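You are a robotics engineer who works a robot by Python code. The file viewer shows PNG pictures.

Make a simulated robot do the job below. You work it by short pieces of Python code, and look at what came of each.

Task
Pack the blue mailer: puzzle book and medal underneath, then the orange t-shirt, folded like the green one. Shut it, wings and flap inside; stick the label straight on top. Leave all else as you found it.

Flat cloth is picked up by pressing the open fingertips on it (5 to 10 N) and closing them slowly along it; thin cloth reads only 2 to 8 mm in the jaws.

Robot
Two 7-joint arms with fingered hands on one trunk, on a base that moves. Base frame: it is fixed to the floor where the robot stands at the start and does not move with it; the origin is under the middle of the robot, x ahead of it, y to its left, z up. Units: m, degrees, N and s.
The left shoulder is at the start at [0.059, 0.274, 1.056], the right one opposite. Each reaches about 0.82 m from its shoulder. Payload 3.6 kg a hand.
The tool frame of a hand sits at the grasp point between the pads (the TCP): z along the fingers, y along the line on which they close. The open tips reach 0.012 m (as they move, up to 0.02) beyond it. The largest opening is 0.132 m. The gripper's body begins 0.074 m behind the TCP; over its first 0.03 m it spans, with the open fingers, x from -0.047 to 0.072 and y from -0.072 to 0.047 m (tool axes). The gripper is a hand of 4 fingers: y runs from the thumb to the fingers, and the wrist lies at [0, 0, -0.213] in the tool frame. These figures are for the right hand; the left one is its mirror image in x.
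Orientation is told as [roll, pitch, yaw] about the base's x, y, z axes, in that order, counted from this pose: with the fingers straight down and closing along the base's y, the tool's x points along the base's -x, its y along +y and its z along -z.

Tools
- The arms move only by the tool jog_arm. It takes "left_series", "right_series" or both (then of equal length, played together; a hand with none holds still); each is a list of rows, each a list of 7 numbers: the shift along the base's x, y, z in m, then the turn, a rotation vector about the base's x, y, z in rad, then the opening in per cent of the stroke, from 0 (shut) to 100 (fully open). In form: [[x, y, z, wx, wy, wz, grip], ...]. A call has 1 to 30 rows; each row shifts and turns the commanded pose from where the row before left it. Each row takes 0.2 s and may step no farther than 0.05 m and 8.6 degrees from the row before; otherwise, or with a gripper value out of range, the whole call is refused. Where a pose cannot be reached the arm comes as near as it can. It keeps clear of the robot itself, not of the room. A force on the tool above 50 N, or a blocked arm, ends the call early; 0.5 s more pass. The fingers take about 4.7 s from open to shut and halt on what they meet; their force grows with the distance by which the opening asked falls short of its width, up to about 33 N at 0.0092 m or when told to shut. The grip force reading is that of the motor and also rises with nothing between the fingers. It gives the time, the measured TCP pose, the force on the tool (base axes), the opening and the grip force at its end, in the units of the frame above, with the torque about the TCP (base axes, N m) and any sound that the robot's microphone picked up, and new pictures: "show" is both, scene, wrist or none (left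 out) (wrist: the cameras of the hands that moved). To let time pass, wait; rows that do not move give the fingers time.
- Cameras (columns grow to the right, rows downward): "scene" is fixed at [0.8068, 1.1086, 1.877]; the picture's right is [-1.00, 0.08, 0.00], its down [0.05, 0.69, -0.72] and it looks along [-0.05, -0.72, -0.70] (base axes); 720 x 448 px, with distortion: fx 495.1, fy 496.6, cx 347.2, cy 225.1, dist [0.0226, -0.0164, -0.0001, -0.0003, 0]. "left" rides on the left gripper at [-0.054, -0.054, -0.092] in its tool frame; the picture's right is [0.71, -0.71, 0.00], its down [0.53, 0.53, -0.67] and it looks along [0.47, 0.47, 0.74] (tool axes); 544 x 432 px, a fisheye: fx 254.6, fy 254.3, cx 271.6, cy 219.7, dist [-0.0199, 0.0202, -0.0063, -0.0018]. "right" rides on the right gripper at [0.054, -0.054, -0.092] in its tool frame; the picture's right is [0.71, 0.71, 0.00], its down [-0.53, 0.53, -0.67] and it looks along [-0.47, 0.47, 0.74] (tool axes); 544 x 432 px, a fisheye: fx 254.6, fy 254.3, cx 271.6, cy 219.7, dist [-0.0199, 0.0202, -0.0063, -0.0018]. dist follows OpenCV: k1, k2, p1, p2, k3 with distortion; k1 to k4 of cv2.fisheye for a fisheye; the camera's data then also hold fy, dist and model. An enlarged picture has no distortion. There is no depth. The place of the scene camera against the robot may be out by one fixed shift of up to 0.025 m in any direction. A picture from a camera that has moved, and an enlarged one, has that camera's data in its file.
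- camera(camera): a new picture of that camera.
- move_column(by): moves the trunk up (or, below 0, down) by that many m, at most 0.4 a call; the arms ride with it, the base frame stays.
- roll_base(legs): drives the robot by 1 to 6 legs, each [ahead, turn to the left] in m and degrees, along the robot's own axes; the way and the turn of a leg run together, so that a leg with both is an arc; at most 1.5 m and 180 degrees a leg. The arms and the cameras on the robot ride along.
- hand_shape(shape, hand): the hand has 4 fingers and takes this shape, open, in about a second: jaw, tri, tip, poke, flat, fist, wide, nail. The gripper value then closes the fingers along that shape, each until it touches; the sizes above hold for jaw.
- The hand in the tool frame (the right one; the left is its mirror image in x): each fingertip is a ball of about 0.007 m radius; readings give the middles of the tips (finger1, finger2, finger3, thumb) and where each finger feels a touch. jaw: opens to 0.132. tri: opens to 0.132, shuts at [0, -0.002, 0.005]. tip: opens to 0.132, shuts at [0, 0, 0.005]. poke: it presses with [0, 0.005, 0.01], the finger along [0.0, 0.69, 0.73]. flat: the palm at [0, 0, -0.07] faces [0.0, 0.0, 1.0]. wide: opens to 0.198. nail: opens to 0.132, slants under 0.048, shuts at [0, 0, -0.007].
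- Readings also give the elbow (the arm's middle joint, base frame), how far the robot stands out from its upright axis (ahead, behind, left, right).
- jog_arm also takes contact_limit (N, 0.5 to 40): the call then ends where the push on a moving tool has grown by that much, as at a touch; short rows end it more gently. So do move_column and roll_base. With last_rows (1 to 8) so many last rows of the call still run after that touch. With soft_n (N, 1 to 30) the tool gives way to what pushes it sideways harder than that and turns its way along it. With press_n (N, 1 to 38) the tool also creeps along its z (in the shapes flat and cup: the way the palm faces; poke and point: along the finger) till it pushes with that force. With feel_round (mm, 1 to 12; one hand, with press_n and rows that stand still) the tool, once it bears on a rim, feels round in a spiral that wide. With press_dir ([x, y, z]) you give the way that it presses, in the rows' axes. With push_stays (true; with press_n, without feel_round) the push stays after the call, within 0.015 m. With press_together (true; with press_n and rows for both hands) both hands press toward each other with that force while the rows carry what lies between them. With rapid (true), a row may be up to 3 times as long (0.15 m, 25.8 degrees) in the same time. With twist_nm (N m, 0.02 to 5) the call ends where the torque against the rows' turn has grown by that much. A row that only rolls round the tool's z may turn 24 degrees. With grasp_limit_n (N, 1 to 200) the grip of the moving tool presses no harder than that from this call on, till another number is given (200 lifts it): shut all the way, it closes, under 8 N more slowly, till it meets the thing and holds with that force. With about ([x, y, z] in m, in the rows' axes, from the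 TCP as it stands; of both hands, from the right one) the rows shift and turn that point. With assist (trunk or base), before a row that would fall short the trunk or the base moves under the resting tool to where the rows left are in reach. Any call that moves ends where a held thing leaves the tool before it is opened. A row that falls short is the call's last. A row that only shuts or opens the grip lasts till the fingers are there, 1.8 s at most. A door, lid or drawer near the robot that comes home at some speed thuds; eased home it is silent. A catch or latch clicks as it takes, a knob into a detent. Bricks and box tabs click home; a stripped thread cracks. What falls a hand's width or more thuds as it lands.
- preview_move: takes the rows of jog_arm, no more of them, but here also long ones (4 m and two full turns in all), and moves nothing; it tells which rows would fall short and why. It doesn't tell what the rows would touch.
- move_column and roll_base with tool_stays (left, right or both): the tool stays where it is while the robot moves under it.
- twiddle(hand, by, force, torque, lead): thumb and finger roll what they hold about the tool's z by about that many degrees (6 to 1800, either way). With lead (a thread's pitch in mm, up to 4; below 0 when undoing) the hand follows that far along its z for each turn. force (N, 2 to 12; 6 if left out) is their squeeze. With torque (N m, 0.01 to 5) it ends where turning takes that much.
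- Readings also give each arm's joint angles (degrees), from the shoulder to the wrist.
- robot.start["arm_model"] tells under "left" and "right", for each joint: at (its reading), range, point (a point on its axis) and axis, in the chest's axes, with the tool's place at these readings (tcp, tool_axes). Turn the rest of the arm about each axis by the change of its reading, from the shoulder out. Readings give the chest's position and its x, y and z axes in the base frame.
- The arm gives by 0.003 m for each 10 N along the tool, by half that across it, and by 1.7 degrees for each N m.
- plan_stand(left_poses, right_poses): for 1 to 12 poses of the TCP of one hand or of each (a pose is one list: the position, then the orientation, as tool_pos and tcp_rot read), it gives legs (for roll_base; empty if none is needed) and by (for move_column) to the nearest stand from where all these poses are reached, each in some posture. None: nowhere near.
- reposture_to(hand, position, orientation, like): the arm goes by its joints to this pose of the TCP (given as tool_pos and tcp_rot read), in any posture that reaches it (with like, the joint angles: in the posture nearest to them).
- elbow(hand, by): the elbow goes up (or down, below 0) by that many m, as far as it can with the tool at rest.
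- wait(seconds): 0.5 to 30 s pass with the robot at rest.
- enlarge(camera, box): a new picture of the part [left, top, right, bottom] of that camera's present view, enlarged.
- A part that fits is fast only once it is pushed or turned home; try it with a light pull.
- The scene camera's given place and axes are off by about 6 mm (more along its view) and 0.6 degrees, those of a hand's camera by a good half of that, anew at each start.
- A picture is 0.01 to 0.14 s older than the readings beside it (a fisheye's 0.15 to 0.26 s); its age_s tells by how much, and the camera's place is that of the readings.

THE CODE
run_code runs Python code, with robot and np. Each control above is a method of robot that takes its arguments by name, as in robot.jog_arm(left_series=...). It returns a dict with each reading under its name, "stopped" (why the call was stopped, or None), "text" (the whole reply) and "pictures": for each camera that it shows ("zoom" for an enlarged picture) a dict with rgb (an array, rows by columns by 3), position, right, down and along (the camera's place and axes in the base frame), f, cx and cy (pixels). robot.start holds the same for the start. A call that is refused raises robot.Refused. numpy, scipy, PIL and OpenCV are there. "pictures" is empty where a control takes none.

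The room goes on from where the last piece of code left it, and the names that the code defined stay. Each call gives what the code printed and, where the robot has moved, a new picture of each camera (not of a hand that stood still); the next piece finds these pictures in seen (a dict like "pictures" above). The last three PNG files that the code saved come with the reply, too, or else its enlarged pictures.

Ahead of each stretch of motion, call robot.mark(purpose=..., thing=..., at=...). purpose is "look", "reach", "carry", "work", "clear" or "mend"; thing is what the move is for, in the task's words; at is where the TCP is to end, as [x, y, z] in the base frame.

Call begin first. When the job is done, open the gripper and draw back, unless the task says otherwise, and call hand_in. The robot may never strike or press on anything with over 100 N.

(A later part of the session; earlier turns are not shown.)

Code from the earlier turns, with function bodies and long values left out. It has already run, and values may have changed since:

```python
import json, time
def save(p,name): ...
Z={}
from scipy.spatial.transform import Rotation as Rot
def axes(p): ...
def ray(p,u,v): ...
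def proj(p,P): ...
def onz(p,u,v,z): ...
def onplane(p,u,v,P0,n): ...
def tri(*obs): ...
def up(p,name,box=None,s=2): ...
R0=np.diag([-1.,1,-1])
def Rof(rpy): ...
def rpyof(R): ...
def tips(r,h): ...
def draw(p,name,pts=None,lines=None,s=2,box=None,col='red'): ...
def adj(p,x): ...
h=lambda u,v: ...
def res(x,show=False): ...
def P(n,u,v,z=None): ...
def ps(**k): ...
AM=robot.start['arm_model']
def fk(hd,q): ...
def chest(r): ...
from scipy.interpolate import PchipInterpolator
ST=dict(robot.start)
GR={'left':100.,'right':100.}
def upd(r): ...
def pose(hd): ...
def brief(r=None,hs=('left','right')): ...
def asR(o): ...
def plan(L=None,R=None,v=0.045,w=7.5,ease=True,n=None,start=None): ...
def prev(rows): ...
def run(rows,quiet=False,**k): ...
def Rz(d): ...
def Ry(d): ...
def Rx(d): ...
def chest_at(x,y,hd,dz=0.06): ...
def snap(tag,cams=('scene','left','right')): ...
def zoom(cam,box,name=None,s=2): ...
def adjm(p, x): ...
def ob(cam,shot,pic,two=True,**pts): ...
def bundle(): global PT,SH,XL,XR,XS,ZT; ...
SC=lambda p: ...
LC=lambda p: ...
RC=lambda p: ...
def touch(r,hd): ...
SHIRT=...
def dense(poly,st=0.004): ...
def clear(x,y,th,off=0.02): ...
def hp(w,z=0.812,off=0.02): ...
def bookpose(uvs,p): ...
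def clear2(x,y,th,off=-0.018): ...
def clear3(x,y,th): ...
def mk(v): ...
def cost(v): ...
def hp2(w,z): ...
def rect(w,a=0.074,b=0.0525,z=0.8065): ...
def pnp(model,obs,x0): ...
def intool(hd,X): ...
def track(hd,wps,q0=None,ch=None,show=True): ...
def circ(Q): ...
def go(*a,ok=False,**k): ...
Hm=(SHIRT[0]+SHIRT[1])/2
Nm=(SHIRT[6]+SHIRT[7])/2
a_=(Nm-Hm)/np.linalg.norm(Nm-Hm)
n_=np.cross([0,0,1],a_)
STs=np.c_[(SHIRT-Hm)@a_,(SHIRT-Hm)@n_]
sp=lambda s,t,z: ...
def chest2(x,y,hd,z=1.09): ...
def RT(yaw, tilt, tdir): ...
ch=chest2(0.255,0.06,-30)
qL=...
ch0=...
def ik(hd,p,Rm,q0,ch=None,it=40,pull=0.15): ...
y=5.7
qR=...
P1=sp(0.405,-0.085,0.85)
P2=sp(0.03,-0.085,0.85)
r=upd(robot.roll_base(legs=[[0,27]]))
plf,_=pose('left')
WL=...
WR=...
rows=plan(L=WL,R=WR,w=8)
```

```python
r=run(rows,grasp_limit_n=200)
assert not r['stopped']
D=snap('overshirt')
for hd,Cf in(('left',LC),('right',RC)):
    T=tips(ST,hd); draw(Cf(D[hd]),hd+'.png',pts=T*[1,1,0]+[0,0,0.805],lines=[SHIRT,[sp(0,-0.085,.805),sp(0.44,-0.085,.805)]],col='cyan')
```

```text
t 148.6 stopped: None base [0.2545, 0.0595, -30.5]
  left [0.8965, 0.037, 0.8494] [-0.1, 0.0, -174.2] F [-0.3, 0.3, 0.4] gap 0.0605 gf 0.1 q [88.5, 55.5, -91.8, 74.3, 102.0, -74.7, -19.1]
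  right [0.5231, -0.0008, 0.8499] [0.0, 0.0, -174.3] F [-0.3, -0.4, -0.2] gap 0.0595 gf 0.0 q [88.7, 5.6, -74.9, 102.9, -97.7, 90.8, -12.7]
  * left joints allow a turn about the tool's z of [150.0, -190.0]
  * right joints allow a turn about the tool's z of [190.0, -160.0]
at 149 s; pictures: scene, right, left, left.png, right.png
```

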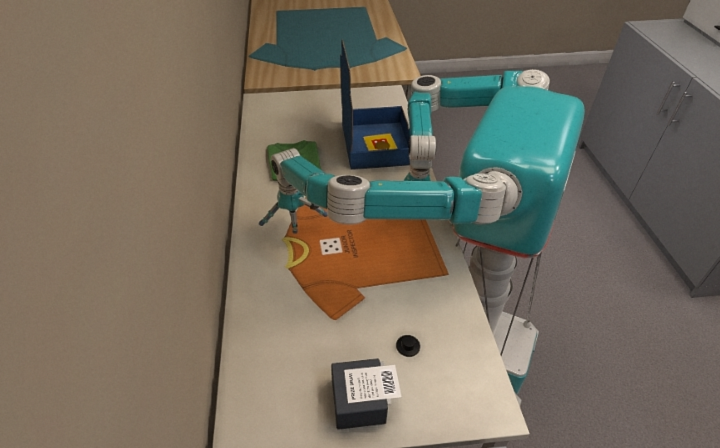

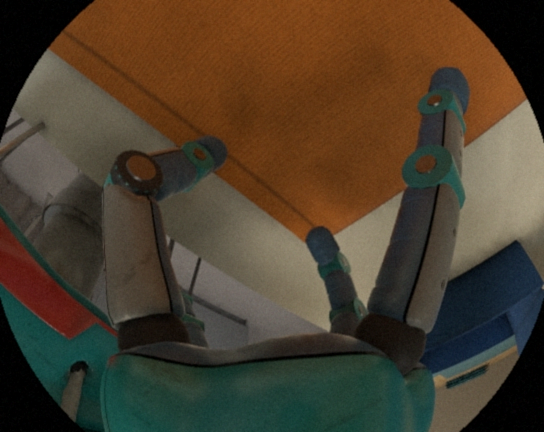

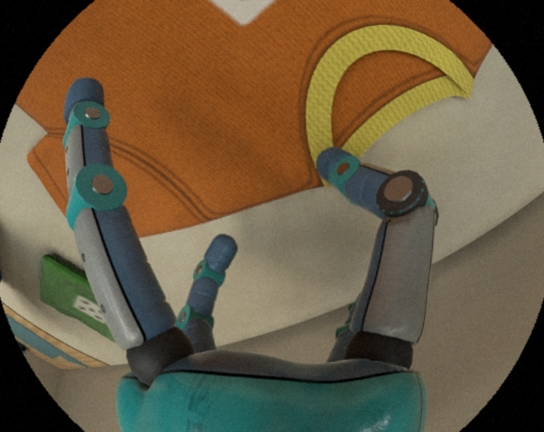

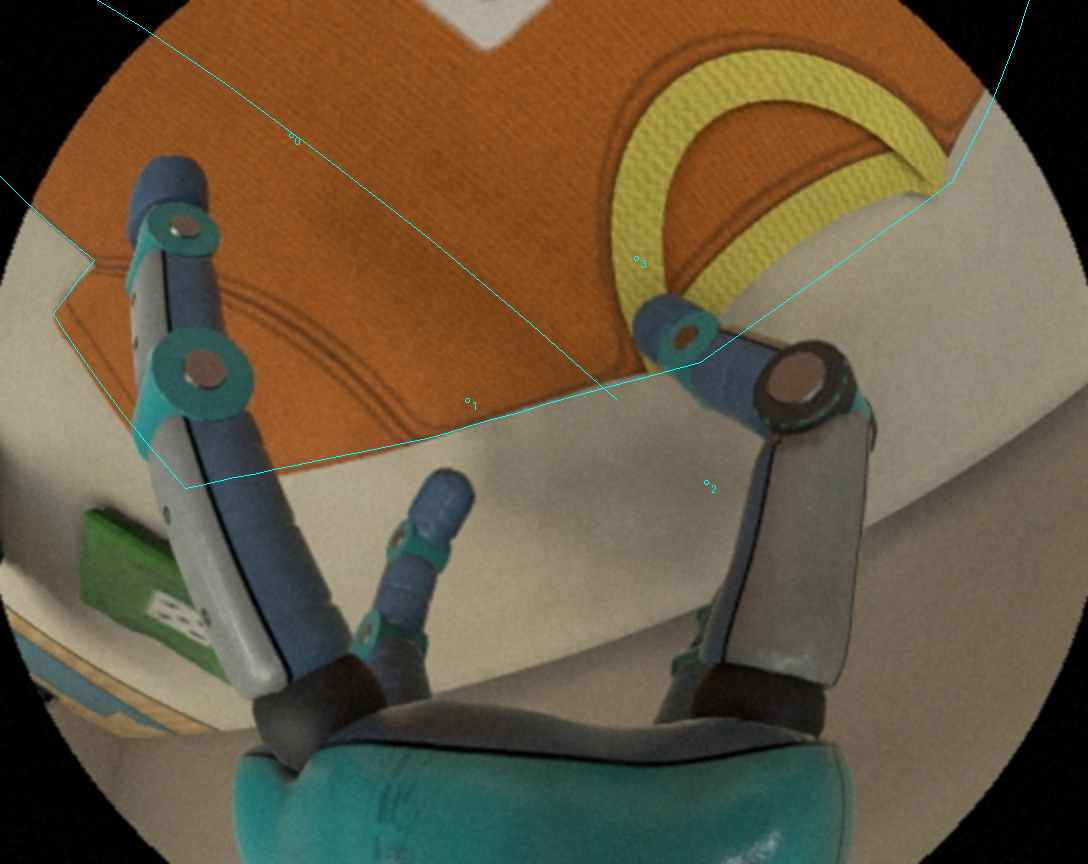

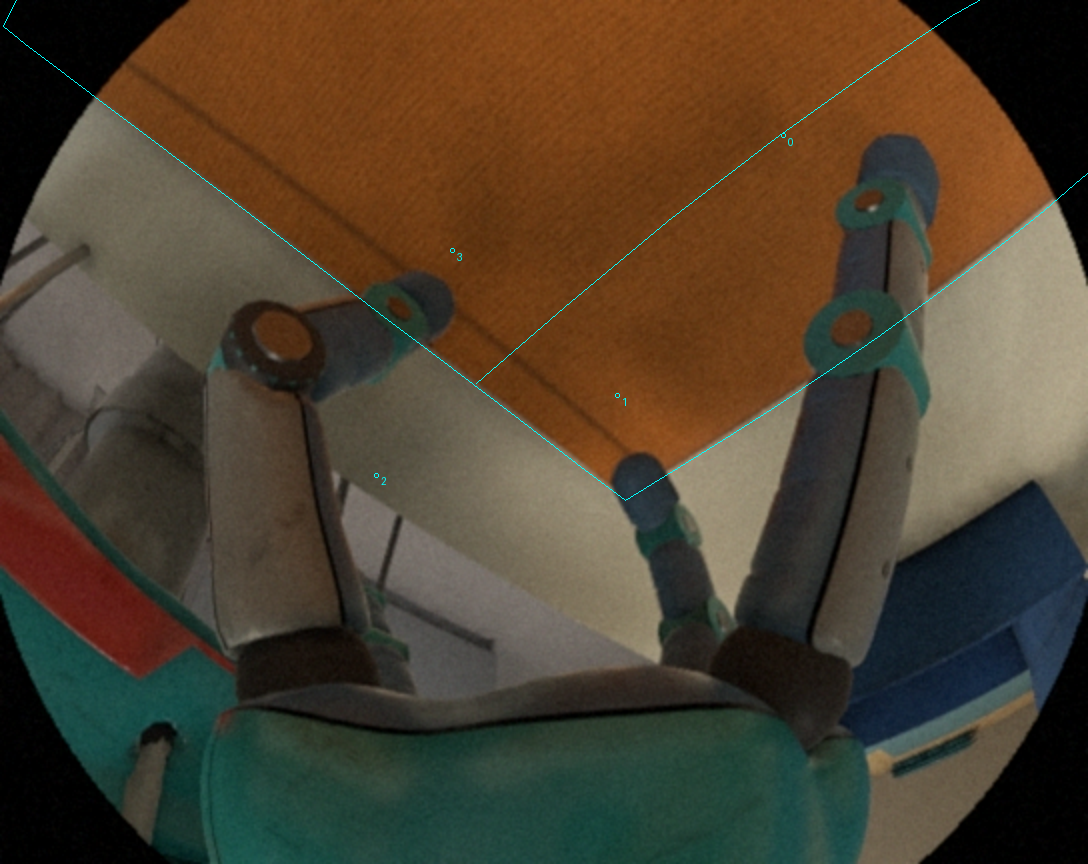

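```python
robot.mark(purpose='reach',thing='orange t-shirt',at=list(sp(0.40,-0.085,0.815).round(3)))
r=go(L=[(sp(0.40,-0.085,0.8195),(0,0,185.7),45)],R=[(sp(0.028,-0.085,0.8195),(0,0,185.7),45)],n=4,check=False,quiet=True)
z7=lambda gs:[[0,0,0,0,0,0,g] for g in gs]
r=run({'left_series':z7([45]*5),'right_series':z7([45]*5)},press_n=7)
gs=list(np.linspace(42,0,15))+[0,0]
r=run({'left_series':z7(gs),'right_series':z7(gs)},press_n=7)
print(r['left_fingertips'],r['right_fingertips'])
Z['t']=zoom('left',[150,90,400,320],'a.png'); Z['t2']=zoom('right',[150,90,400,320],'b.png')
```

```text
t 150.9 stopped: None base [0.2545, 0.0595, -30.5]
  left [0.8901, 0.0362, 0.8147] [0.2, 0.1, -174.2] F [-0.5, 0.4, 6.5] gap 0.0602 gf 0.0 q [85.0, 54.2, -92.0, 74.7, 99.6, -71.2, -17.8]
  right [0.5208, -0.0007, 0.8182] [-0.1, 0.1, -174.3] F [-1.0, -1.0, 8.8] gap 0.0595 gf 0.0 q [86.0, 4.9, -78.7, 102.1, -101.1, 88.0, -12.9]
  * left_mean force [-0.31, 0.19, 3.27]
  * right_mean force [0.3, -0.93, 5.16]
  * left joints allow a turn about the tool's z of [150.0, -190.0]
  * right joints allow a turn about the tool's z of [190.0, -160.0]
t 159.1 stopped: None base [0.2545, 0.0595, -30.6]
  left [0.8897, 0.0364, 0.8114] [0.0, -0.2, -174.2] F [0.3, 1.0, 7.3] gap 0.0178 gf 33.1 q [84.4, 53.9, -91.5, 74.2, 99.4, -71.4, -18.1]
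  right [0.521, -0.0006, 0.8145] [-0.2, 0.1, -174.3] F [-0.7, -0.6, 7.6] gap 0.0164 gf 33.6 q [85.8, 4.8, -79.2, 101.9, -101.4, 87.6, -13.0]
  * left_mean force [-0.3, 0.68, 6.86]
  * right_mean force [0.26, -0.26, 7.04]
  * left joints allow a turn about the tool's z of [150.0, -190.0]
  * right joints allow a turn about the tool's z of [190.0, -160.0]
[[-0.0782, 0.0008, 0.0024], [0.0002, 0.0056, 0.0003], [0.0764, 0.0004, 0.003], [-0.0004, -0.0081, 0.0003]] [[0.0857, 0.0006, -0.0001], [-0.0004, 0.0052, 0.0006], [-0.0764, 0.0005, 0.0038], [-0.0001, -0.008, 0.0006]]
at 159 s; pictures: scene, right, left, a.png, b.png
```

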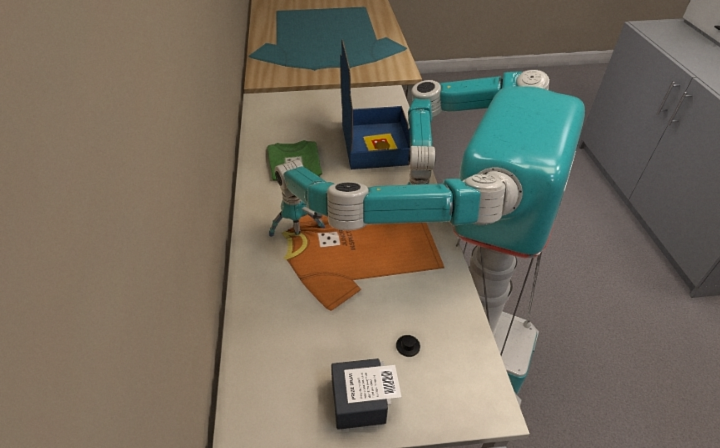

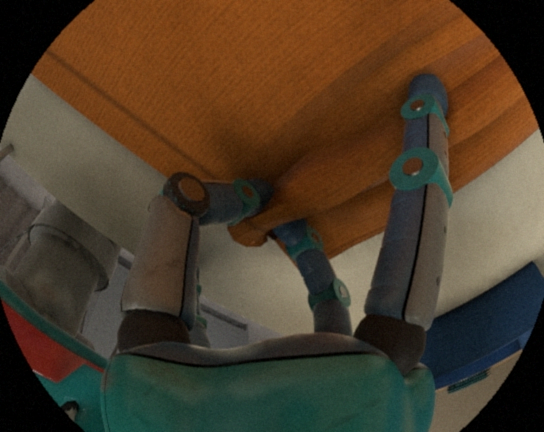

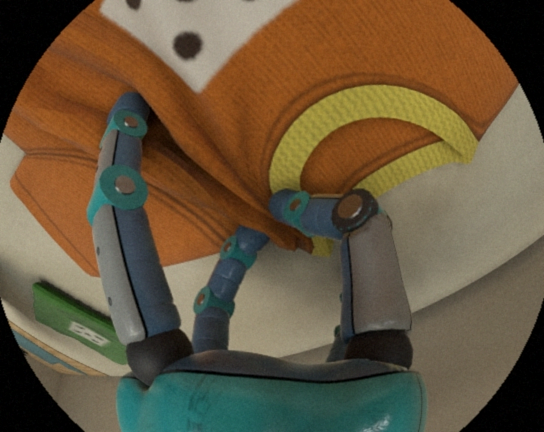

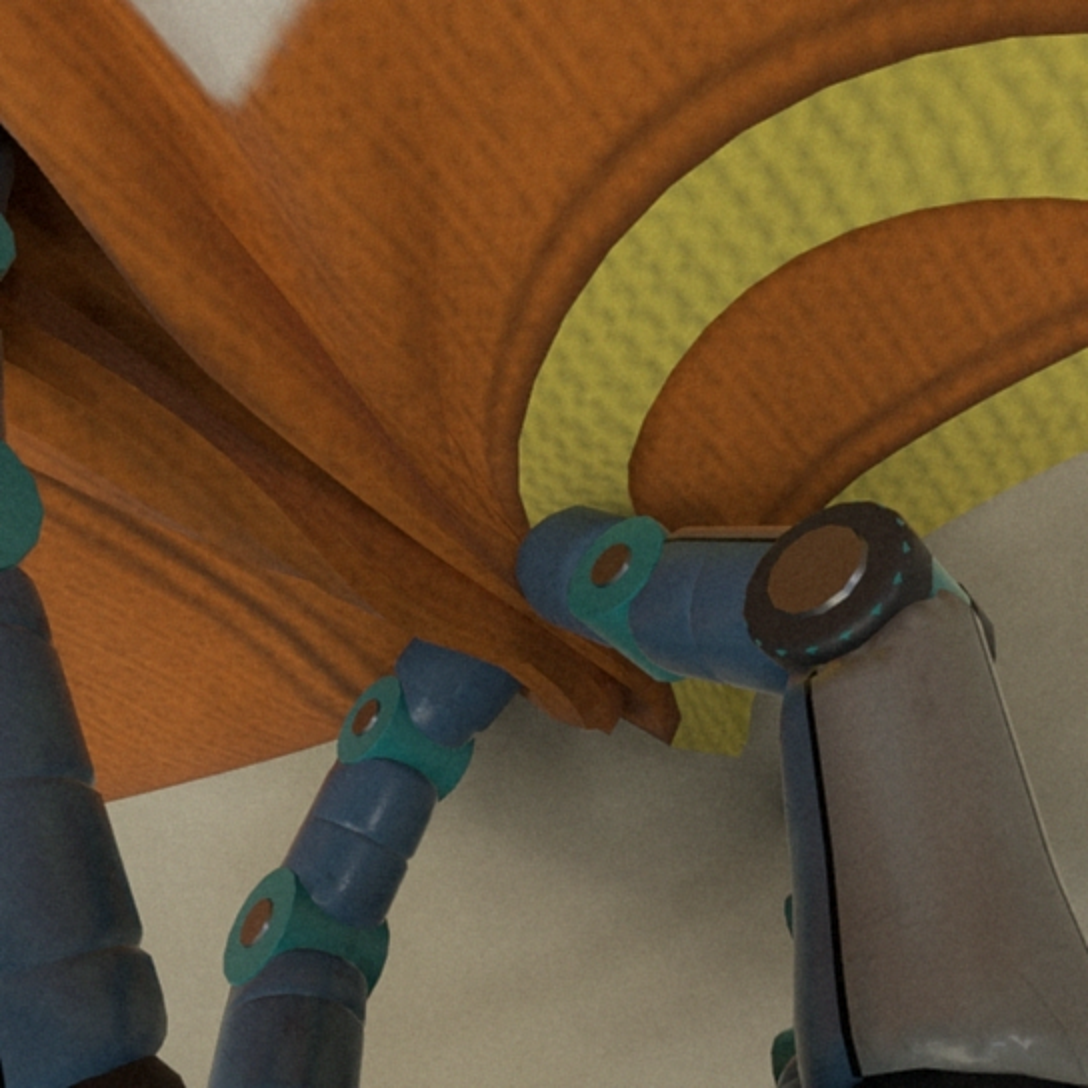

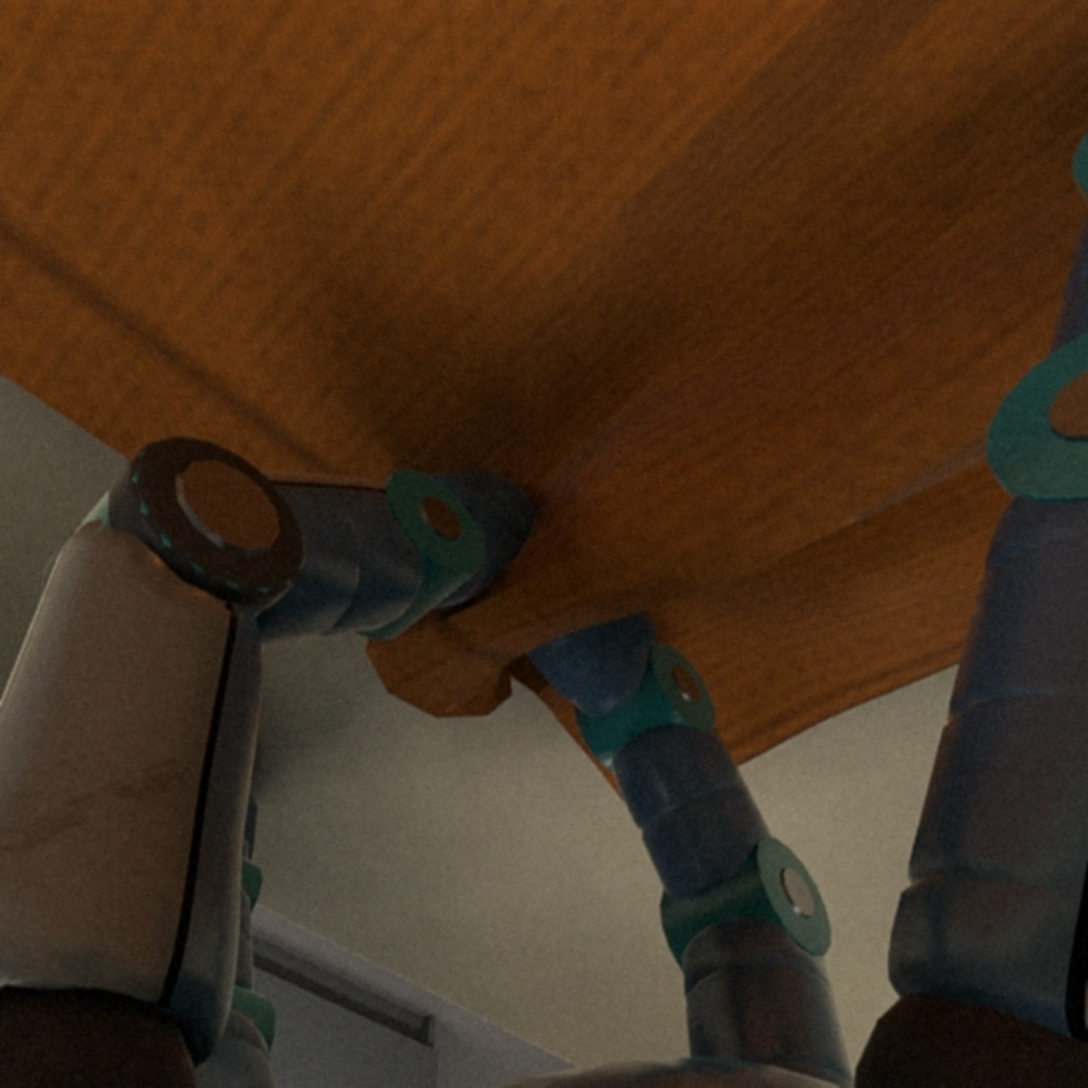

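```python
def bar(keys,half,n=4,yo=(180,180),g=(0,0)):
    """keys: rows of (mx,my,dir,z,tilt); gives waypoint lists for left (at +dir end) and right"""
    K=np.array(keys,float); t=np.r_[0,np.cumsum(np.linalg.norm(np.diff(K*[1,1,0.004,1,0.002],axis=0),axis=1))]
    f=PchipInterpolator(t,K); L=[];R=[]
    for s in np.linspace(0,t[-1],n*(len(K)-1)+1)[1:]:
        mx,my,d,z,tl=f(s); u=Rz(d)[:,0]; m=np.array([mx,my,z])
        L.append((m+half*u,RT(d+yo[0],tl,d-90),g[0])); R.append((m-half*u,RT(d+yo[1],tl,d-90),g[1]))
    return L,R
pL,_=pose('left'); pR,_=pose('right'); m0=(pL+pR)/2; HALF=np.linalg.norm(pL-pR)/2-0.002; print(m0,HALF)
robot.mark(purpose='work',thing='orange t-shirt',at=[0.84,0.25,1.14])
WL,WR=bar([(m0[0],m0[1],5.7,m0[2],0),(0.703,0.03,7,0.865,0),(0.70,0.07,18,0.99,15),(0.71,0.12,45,1.14,35)],HALF)
r=go(L=WL,R=WR,v=0.028,w=5)
Z['t']=zoom('scene',[240,90,480,320],'a.png')
```

```text
[0.7054 0.0179 0.813 ] 0.18328241956537594
rows 16 right hand would fall short: row 7, 8, 9, 10, 11, 12, 13, 14, 15, 16 (row 7: the arm would meet the robot's body; short by 0.012 m and 2.0 degrees; another posture of the arm reaches the last pose; with assist the robot looks for a place from which the rows are in reach)
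left fingertips at the last pose, as now bent (base frame): [[0.786, 0.194, 1.133], [0.844, 0.246, 1.14], [0.895, 0.302, 1.134], [0.836, 0.254, 1.131]]
right fingertips at the last pose, as now bent (base frame): [[0.64, 0.05, 1.137], [0.583, -0.013, 1.141], [0.528, -0.065, 1.134], [0.576, -0.006, 1.132]]
Traceback (most recent call last):
  File "code75", line 13, in <module>
    r=go(L=WL,R=WR,v=0.028,w=5)
  File "code61", line 4, in go
    r=_go(*a,**k)
  File "code11", line 67, in go
    if check and not prev(rows): raise RuntimeError('not in reach')
                                 ^^^^^^^^^^^^^^^^^^^^^^^^^^^^^^^^^^
RuntimeError: not in reach
at 159 s; pictures: scene
```

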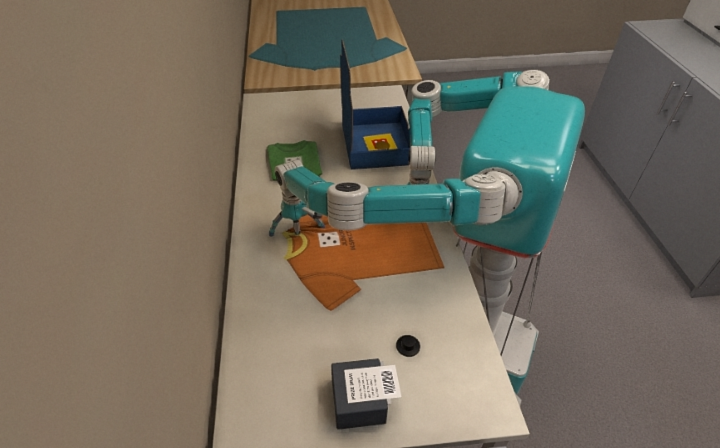

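```python
for keys in ([(0.712,0.02,7,0.865,0),(0.73,0.045,20,0.99,6),(0.755,0.085,46,1.14,22)],[(0.715,0.02,8,0.865,0),(0.745,0.04,24,0.99,8),(0.78,0.08,52,1.14,28)]):
    WL,WR=bar([(m0[0],m0[1],5.7,m0[2],0)]+keys,HALF); rows=plan(L=WL,R=WR,v=0.028,w=5); print(WL[-1][0],WR[-1][0]); ok=prev(rows)
    ql=track('left',WL,show=False); qr=track('right',WR,show=False); print(ql.round(),qr.round())
    ch0=chest2(0.245,0.046,0); print(ik('left',*WL[-1][:2],ql,ch0),ik('right',*WR[-1][:2],qr,ch0))
```

```text
[0.8823 0.2168 1.14  ] [ 0.6277 -0.0468  1.14  ]
rows 16 every row is in reach
left fingertips at the last pose, as now bent (base frame): [[0.829, 0.16, 1.133], [0.887, 0.213, 1.138], [0.936, 0.271, 1.134], [0.878, 0.222, 1.132]]
right fingertips at the last pose, as now bent (base frame): [[0.686, 0.014, 1.137], [0.631, -0.051, 1.14], [0.576, -0.103, 1.134], [0.622, -0.042, 1.133]]
[104.  98. -74.  95. 108. -89.  10.] [133.  15. -75.  75. -74.  98. -78.]
(array([110.2093,  40.9046, -73.899 ,  45.3166, 107.    , -88.1859, -12.8631]), np.float64(7.210177820738736e-05), array([0.578 , 0.3835, 1.235 ])) (array([129.5855,  43.3273, -80.1809, 101.9057, -66.7496, 102.8032, -52.2253]), np.float64(4.009419828672933e-05), array([ 0.5259, -0.2771,  1.3237]))
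[0.8928 0.2244 1.14  ] [ 0.6672 -0.0644  1.14  ]
rows 16 every row is in reach
left fingertips at the last pose, as now bent (base frame): [[0.846, 0.163, 1.133], [0.897, 0.222, 1.139], [0.941, 0.284, 1.134], [0.888, 0.229, 1.132]]
right fingertips at the last pose, as now bent (base frame): [[0.719, 0.003, 1.137], [0.671, -0.068, 1.14], [0.622, -0.125, 1.134], [0.662, -0.06, 1.133]]
[103. 102. -73.  99. 105. -83.  16.] [132.  14. -76.  72. -82.  95. -87.]
(array([107.9992,  45.7966, -72.7685,  53.6957, 104.6178, -80.8356,  -4.2942]), np.float64(2.1063521721398862e-05), array([0.5726, 0.4116, 1.2294])) (array([127.9711,  44.6554, -81.8196, 101.5432, -75.5507, 102.6079, -61.6476]), np.float64(0.00012687643083207766), array([ 0.5297, -0.2861,  1.3168]))
at 159 s; pictures: scene
```

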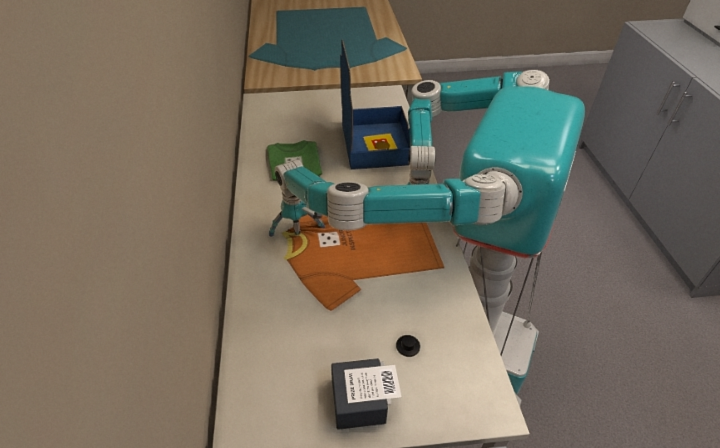

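```python
robot.mark(purpose='work',thing='orange t-shirt',at=[0.893,0.224,1.14])
t0=time.time(); r=run(rows); print(time.time()-t0)
Z['t']=zoom('scene',[230,60,480,300],'a.png')
```

```text
t 163.2 stopped: None base [0.2545, 0.0595, -30.6]
  left [0.8928, 0.225, 1.1364] [27.9, 0.0, -128.1] F [-0.6, 0.2, -0.7] gap 0.0175 gf 32.9 q [104.6, 102.3, -75.9, 99.8, 105.5, -82.3, 15.4]
  right [0.6674, -0.0644, 1.1375] [28.2, -0.2, -128.0] F [0.0, -0.2, -0.4] gap 0.0164 gf 32.7 q [127.3, 12.9, -69.5, 72.9, -88.2, 100.0, -85.9]
  * left joints allow a turn about the tool's z of [180.0, -150.0]
  * right joints allow a turn about the tool's z of [260.0, -80.0]
18.475590705871582
at 163 s; pictures: scene, right, left, a.png
```

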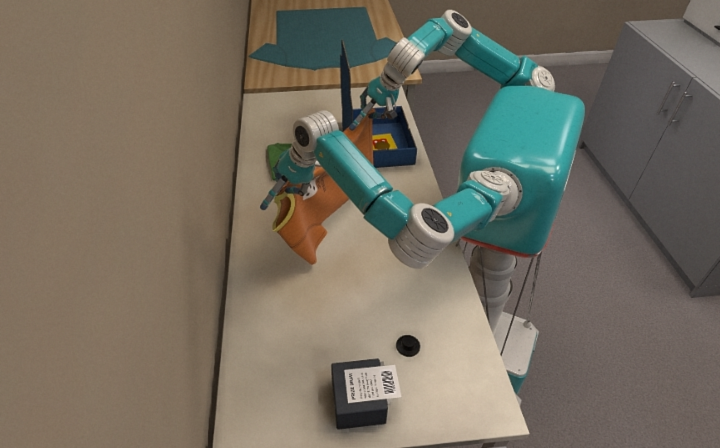

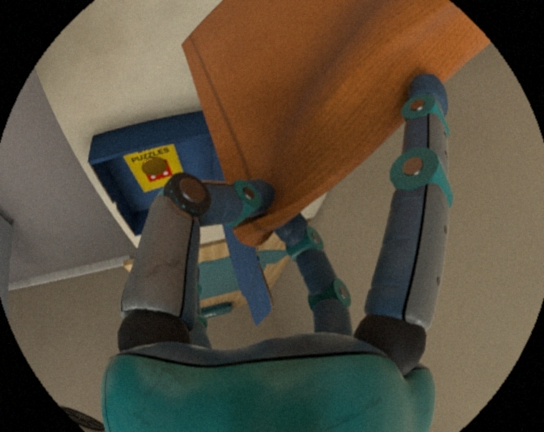

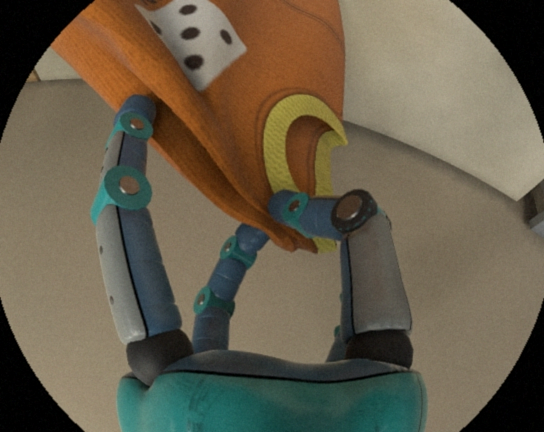

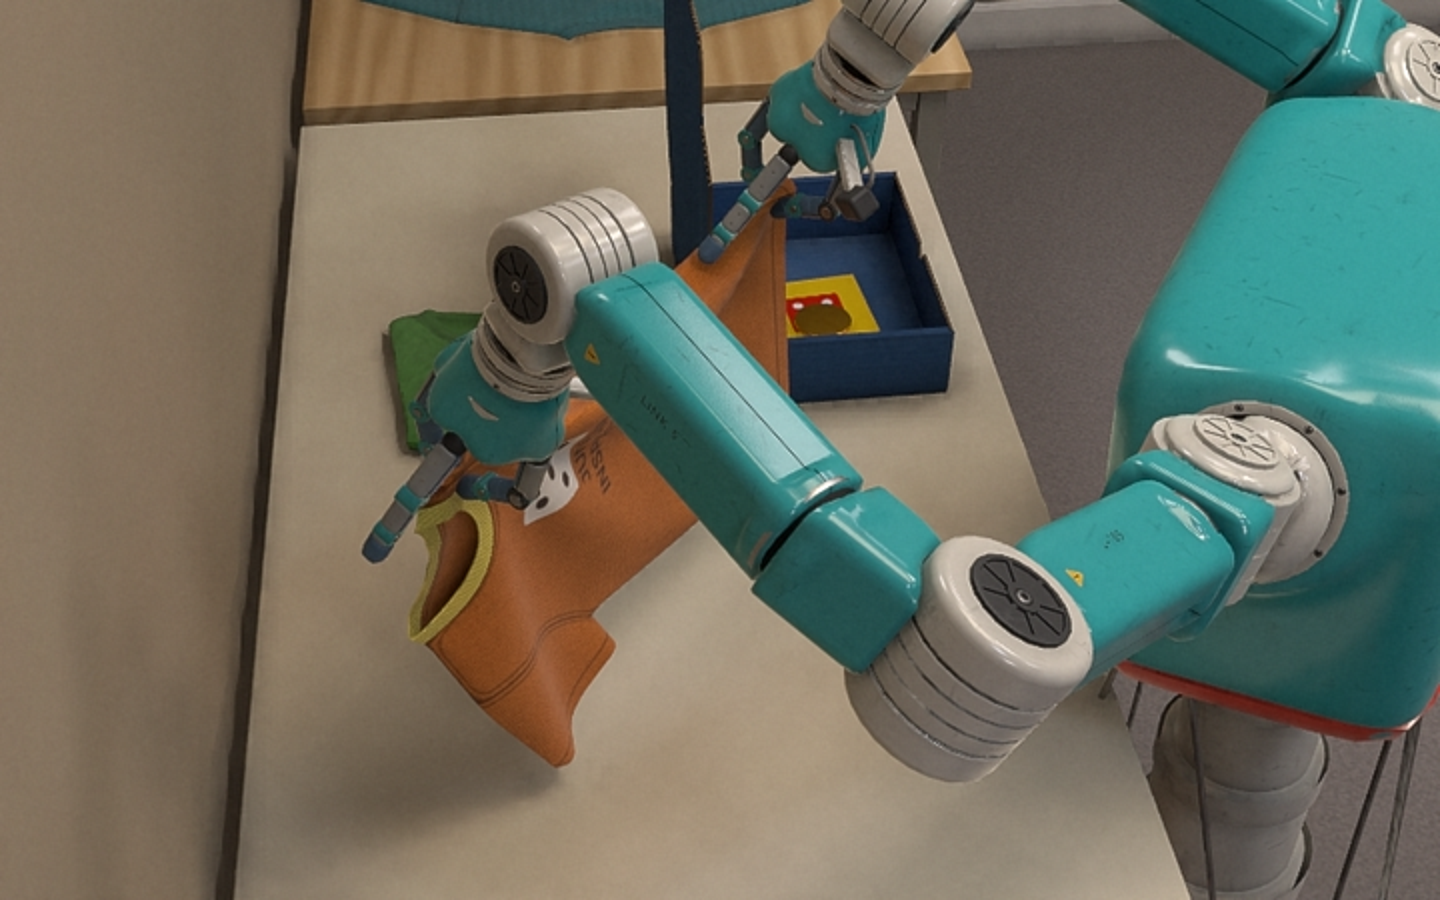

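```python
robot.mark(purpose='work',thing='orange t-shirt',at=[0.59,0.335,0.825])
r=upd(robot.roll_base(legs=[[0,30.5]],tool_stays='both')); brief(r)
pL,_=pose('left'); pR,_=pose('right'); m0=(pL+pR)/2; print(m0,np.linalg.norm(pL-pR)/2); d0=np.degrees(np.arctan2(*(pL-pR)[1::-1]))
K1=[(m0[0],m0[1],d0,m0[2],28),(0.86,0.125,75,1.15,42),(0.95,0.152,90,1.145,55)]
K2=[(0.95,0.152,90,1.145,55),(0.84,0.152,90,1.035,45),(0.73,0.152,90,0.93,32),(0.635,0.152,90,0.845,20),(0.59,0.152,90,0.825,15)]
WL,WR=bar(K1,HALF); WL2,WR2=bar(K2,HALF)
prev(plan(L=WL+WL2,R=WR+WR2,v=0.03,w=6))
```

```text
t 168.6 stopped: None base [0.2537, 0.0248, -0.5]
  left [0.8953, 0.2234, 1.1363] [27.9, 0.2, -128.2] F [-0.8, 0.3, -0.3] gap 0.0175 gf 33.3 q [108.9, 50.8, -76.8, 59.4, 108.0, -78.8, -3.7]
  right [0.6674, -0.0652, 1.1369] [27.7, -0.1, -128.0] F [0.8, 0.2, -0.3] gap 0.0164 gf 32.6 q [121.1, 39.9, -70.9, 100.8, -79.6, 110.9, -57.4]
[0.7813 0.0791 1.1366] 0.18386729589570844
rows 28 every row is in reach
left fingertips at the last pose, as now bent (base frame): [[0.591, 0.259, 0.821], [0.597, 0.335, 0.826], [0.59, 0.411, 0.822], [0.582, 0.335, 0.822]]
right fingertips at the last pose, as now bent (base frame): [[0.59, 0.053, 0.825], [0.596, -0.032, 0.827], [0.591, -0.108, 0.822], [0.583, -0.032, 0.823]]
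at 169 s; pictures: scene
```

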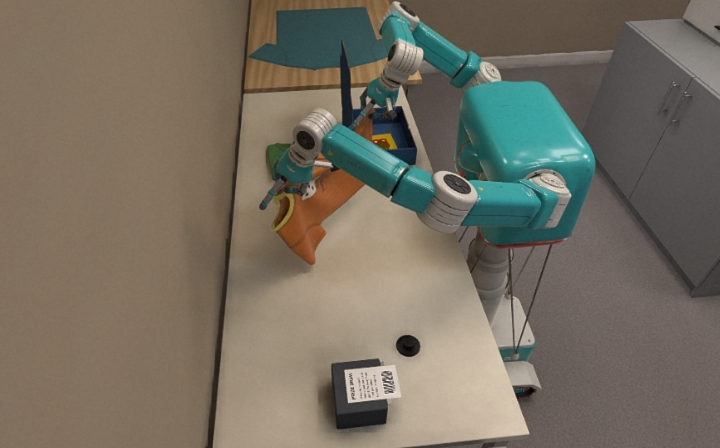

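```python
K1=[(m0[0],m0[1],d0,m0[2],28),(0.86,0.118,75,1.152,42),(0.945,0.14,90,1.15,55)]
WL,WR=bar(K1,HALF); r=go(L=WL,R=WR,v=0.02,w=5)
Z['t']=zoom('scene',[210,60,460,300],'a.png')
```

```text
rows 16 every row is in reach
left fingertips at the last pose, as now bent (base frame): [[0.948, 0.247, 1.148], [0.949, 0.323, 1.155], [0.947, 0.399, 1.148], [0.941, 0.323, 1.143]]
right fingertips at the last pose, as now bent (base frame): [[0.945, 0.042, 1.15], [0.948, -0.043, 1.155], [0.948, -0.119, 1.148], [0.941, -0.043, 1.144]]
t 174.7 stopped: None base [0.2537, 0.0248, -0.5]
  left [0.9447, 0.3231, 1.1502] [54.9, -0.1, -90.3] F [-0.6, -0.2, -0.5] gap 0.0175 gf 32.8 q [107.7, 65.8, -85.6, 82.9, 72.6, -55.1, 50.4]
  right [0.945, -0.0434, 1.1507] [55.0, -0.1, -90.2] F [0.5, 0.5, -0.8] gap 0.0157 gf 32.5 q [115.3, 33.9, -86.3, 67.5, -112.6, 65.0, -113.3]
  * left joints allow a turn about the tool's z of [220.0, -130.0]
  * right joints allow a turn about the tool's z of [310.0, -60.0]
at 175 s; pictures: scene, right, left, a.png
```

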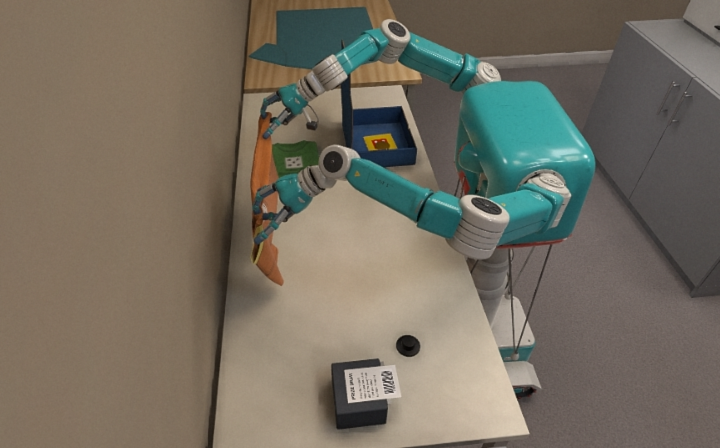

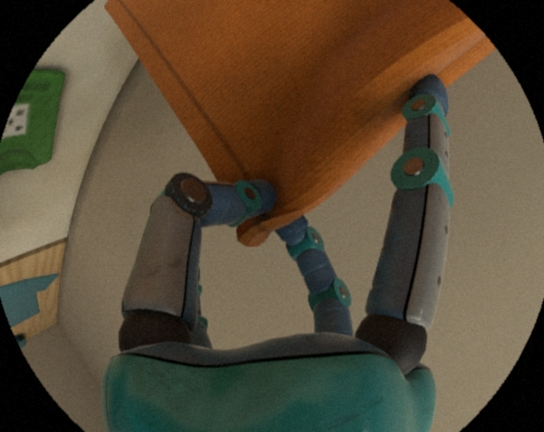

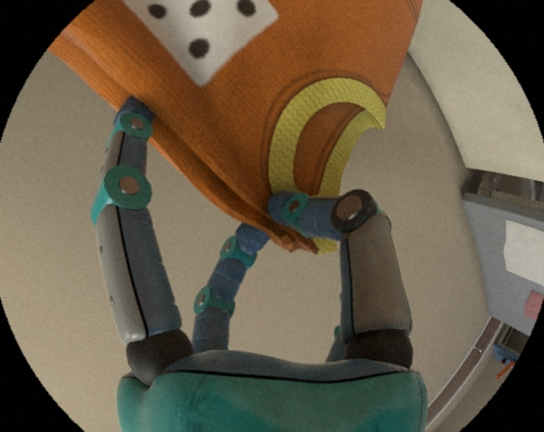

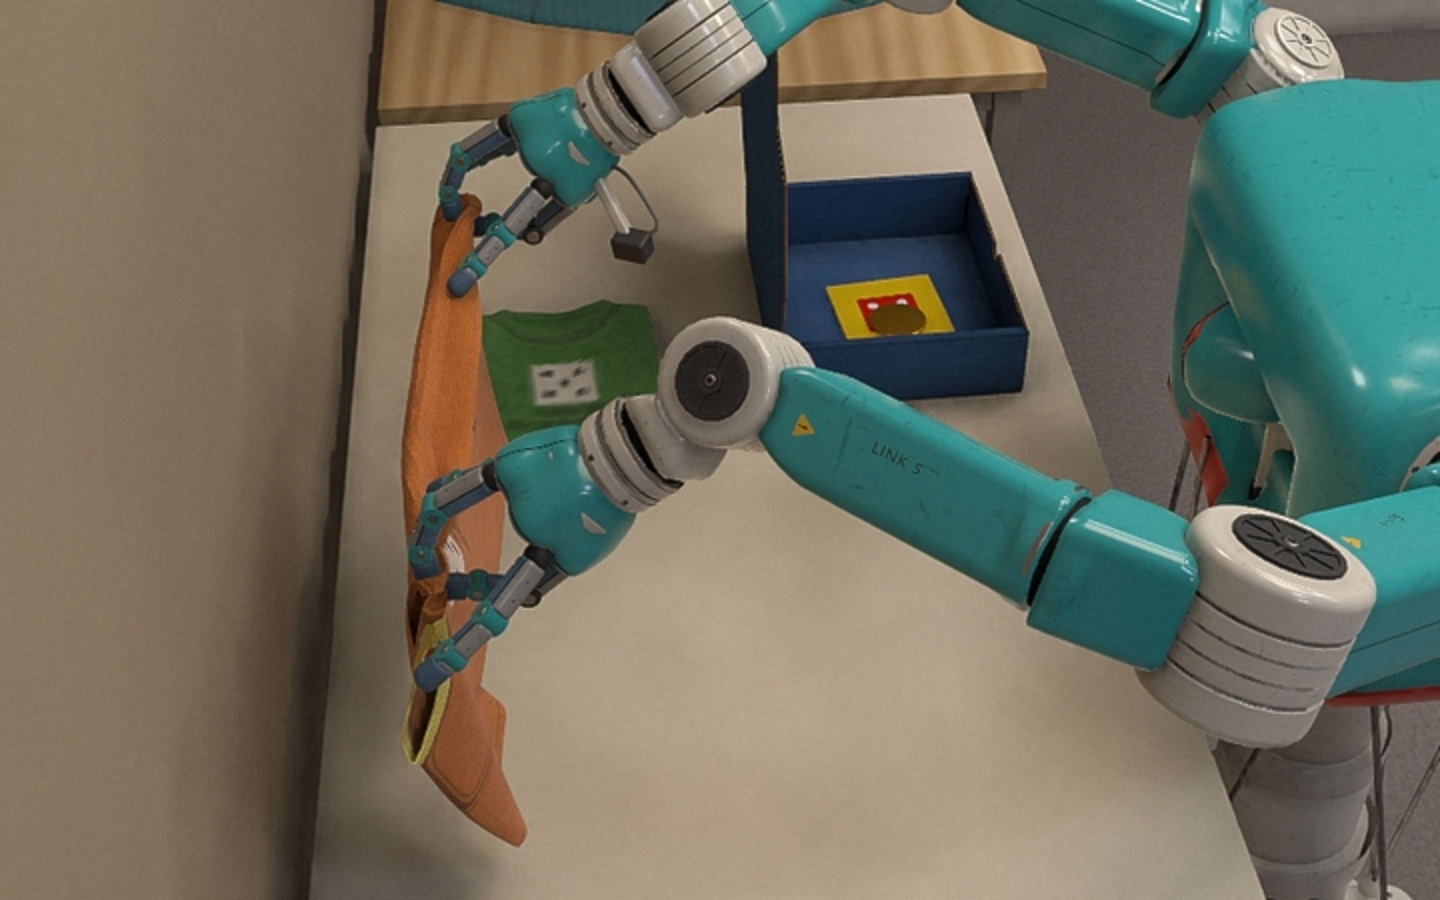

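```python
K2=[(0.945,0.14,90,1.15,55),(0.93,0.14,90,1.11,52),(0.865,0.14,90,1.072,46),(0.81,0.14,90,1.02,40),(0.745,0.14,90,0.965,33)]
WL,WR=bar(K2,HALF); r=go(L=WL,R=WR,v=0.02,w=5)
Z['t']=zoom('scene',[220,90,460,330],'a.png')
```

```text
rows 16 every row is in reach
left fingertips at the last pose, as now bent (base frame): [[0.748, 0.247, 0.961], [0.752, 0.323, 0.968], [0.746, 0.399, 0.963], [0.739, 0.323, 0.96]]
right fingertips at the last pose, as now bent (base frame): [[0.745, 0.042, 0.965], [0.75, -0.043, 0.967], [0.747, -0.119, 0.961], [0.739, -0.043, 0.96]]
t 179.6 stopped: None base [0.2537, 0.0248, -0.5]
  left [0.7453, 0.3234, 0.9648] [32.9, 0.3, -89.5] F [-0.4, -0.2, -0.5] gap 0.0164 gf 32.7 q [97.2, 82.6, -89.5, 126.6, 69.8, -64.7, 73.1]
  right [0.7439, -0.0431, 0.9647] [33.1, 0.2, -89.9] F [0.2, 0.3, -0.6] gap 0.0154 gf 33.5 q [106.6, 42.1, -88.2, 112.7, -109.6, 76.6, -82.5]
  * left joints allow a turn about the tool's z of [250.0, -100.0]
  * right joints allow a turn about the tool's z of [280.0, -90.0]
at 180 s; pictures: scene, right, left, a.png
```

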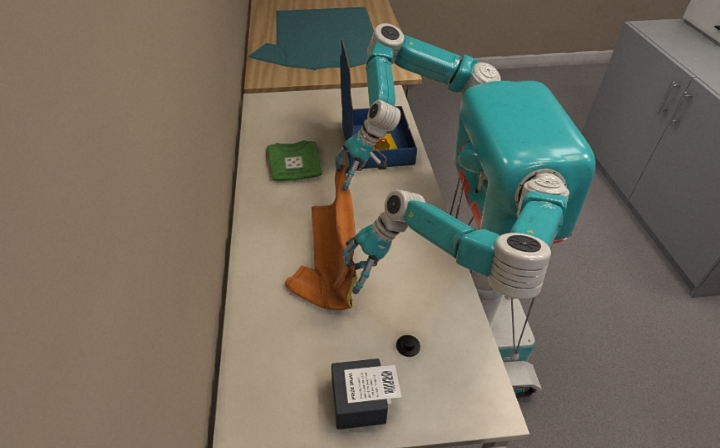

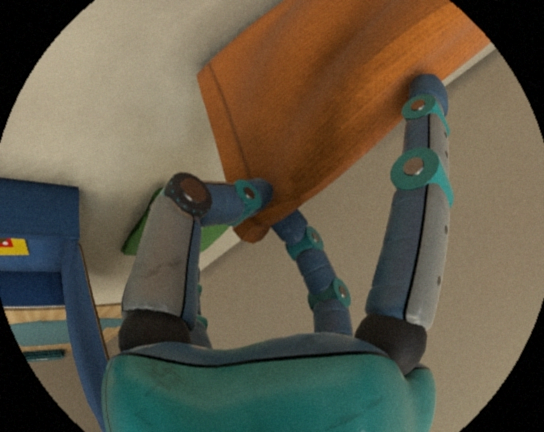

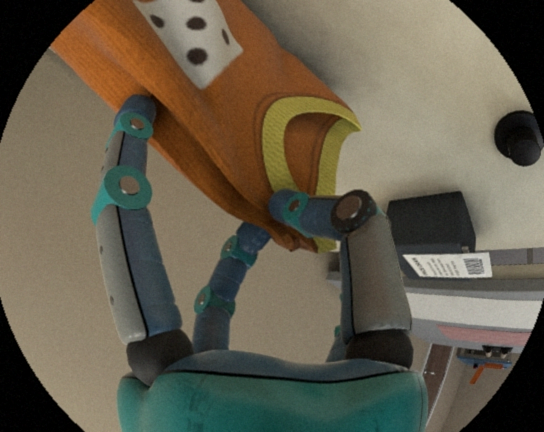

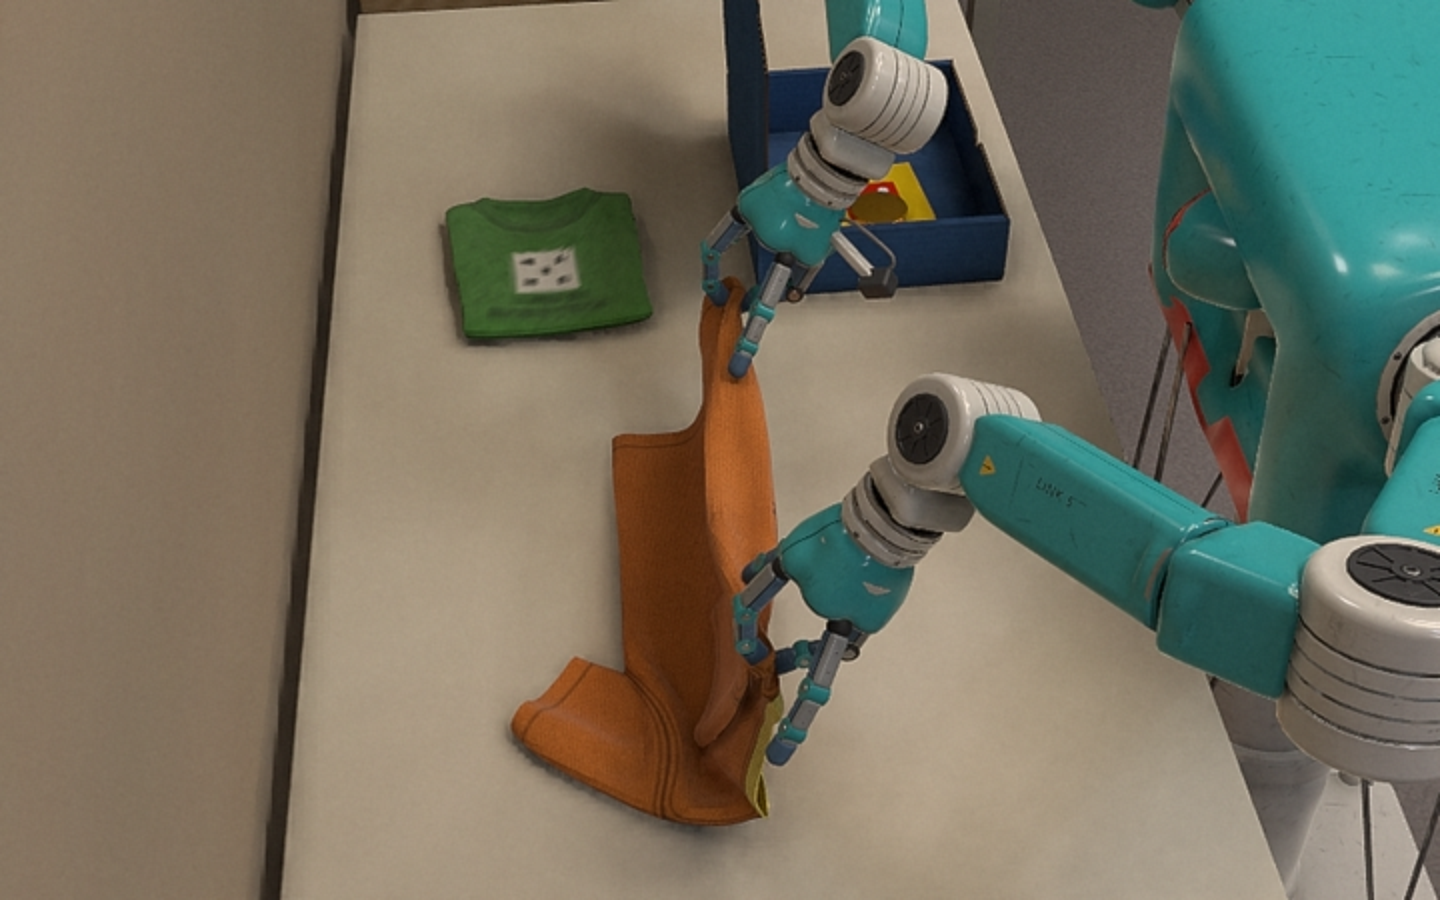

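```python
K3=[(0.745,0.14,90,0.965,33),(0.69,0.14,90,0.912,27),(0.63,0.14,90,0.853,20),(0.588,0.14,90,0.827,15)]
WL,WR=bar(K3,HALF); r=go(L=WL,R=WR,v=0.018,w=5)
Z['t']=zoom('scene',[260,150,460,330],'a.png')
```

```text
rows 14 every row is in reach
left fingertips at the last pose, as now bent (base frame): [[0.588, 0.247, 0.823], [0.594, 0.323, 0.829], [0.589, 0.399, 0.824], [0.58, 0.323, 0.824]]
right fingertips at the last pose, as now bent (base frame): [[0.589, 0.042, 0.827], [0.595, -0.043, 0.827], [0.59, -0.119, 0.823], [0.582, -0.043, 0.824]]
t 183.6 stopped: None base [0.2537, 0.0248, -0.5]
  left [0.5872, 0.3232, 0.8274] [14.7, 0.0, -90.3] F [-0.1, -0.2, 0.0] gap 0.0161 gf 32.9 q [121.8, 69.2, -146.6, 143.8, 50.9, -41.5, 105.9]
  right [0.5885, -0.0434, 0.8278] [15.1, 0.1, -90.1] F [0.4, -0.1, -0.3] gap 0.0157 gf 32.9 q [94.8, 34.1, -94.1, 128.4, -111.9, 76.8, -62.4]
  * left joints allow a turn about the tool's z of [0.0, 0.0]
  * right joints allow a turn about the tool's z of [250.0, -120.0]
at 184 s; pictures: scene, right, left, a.png
```

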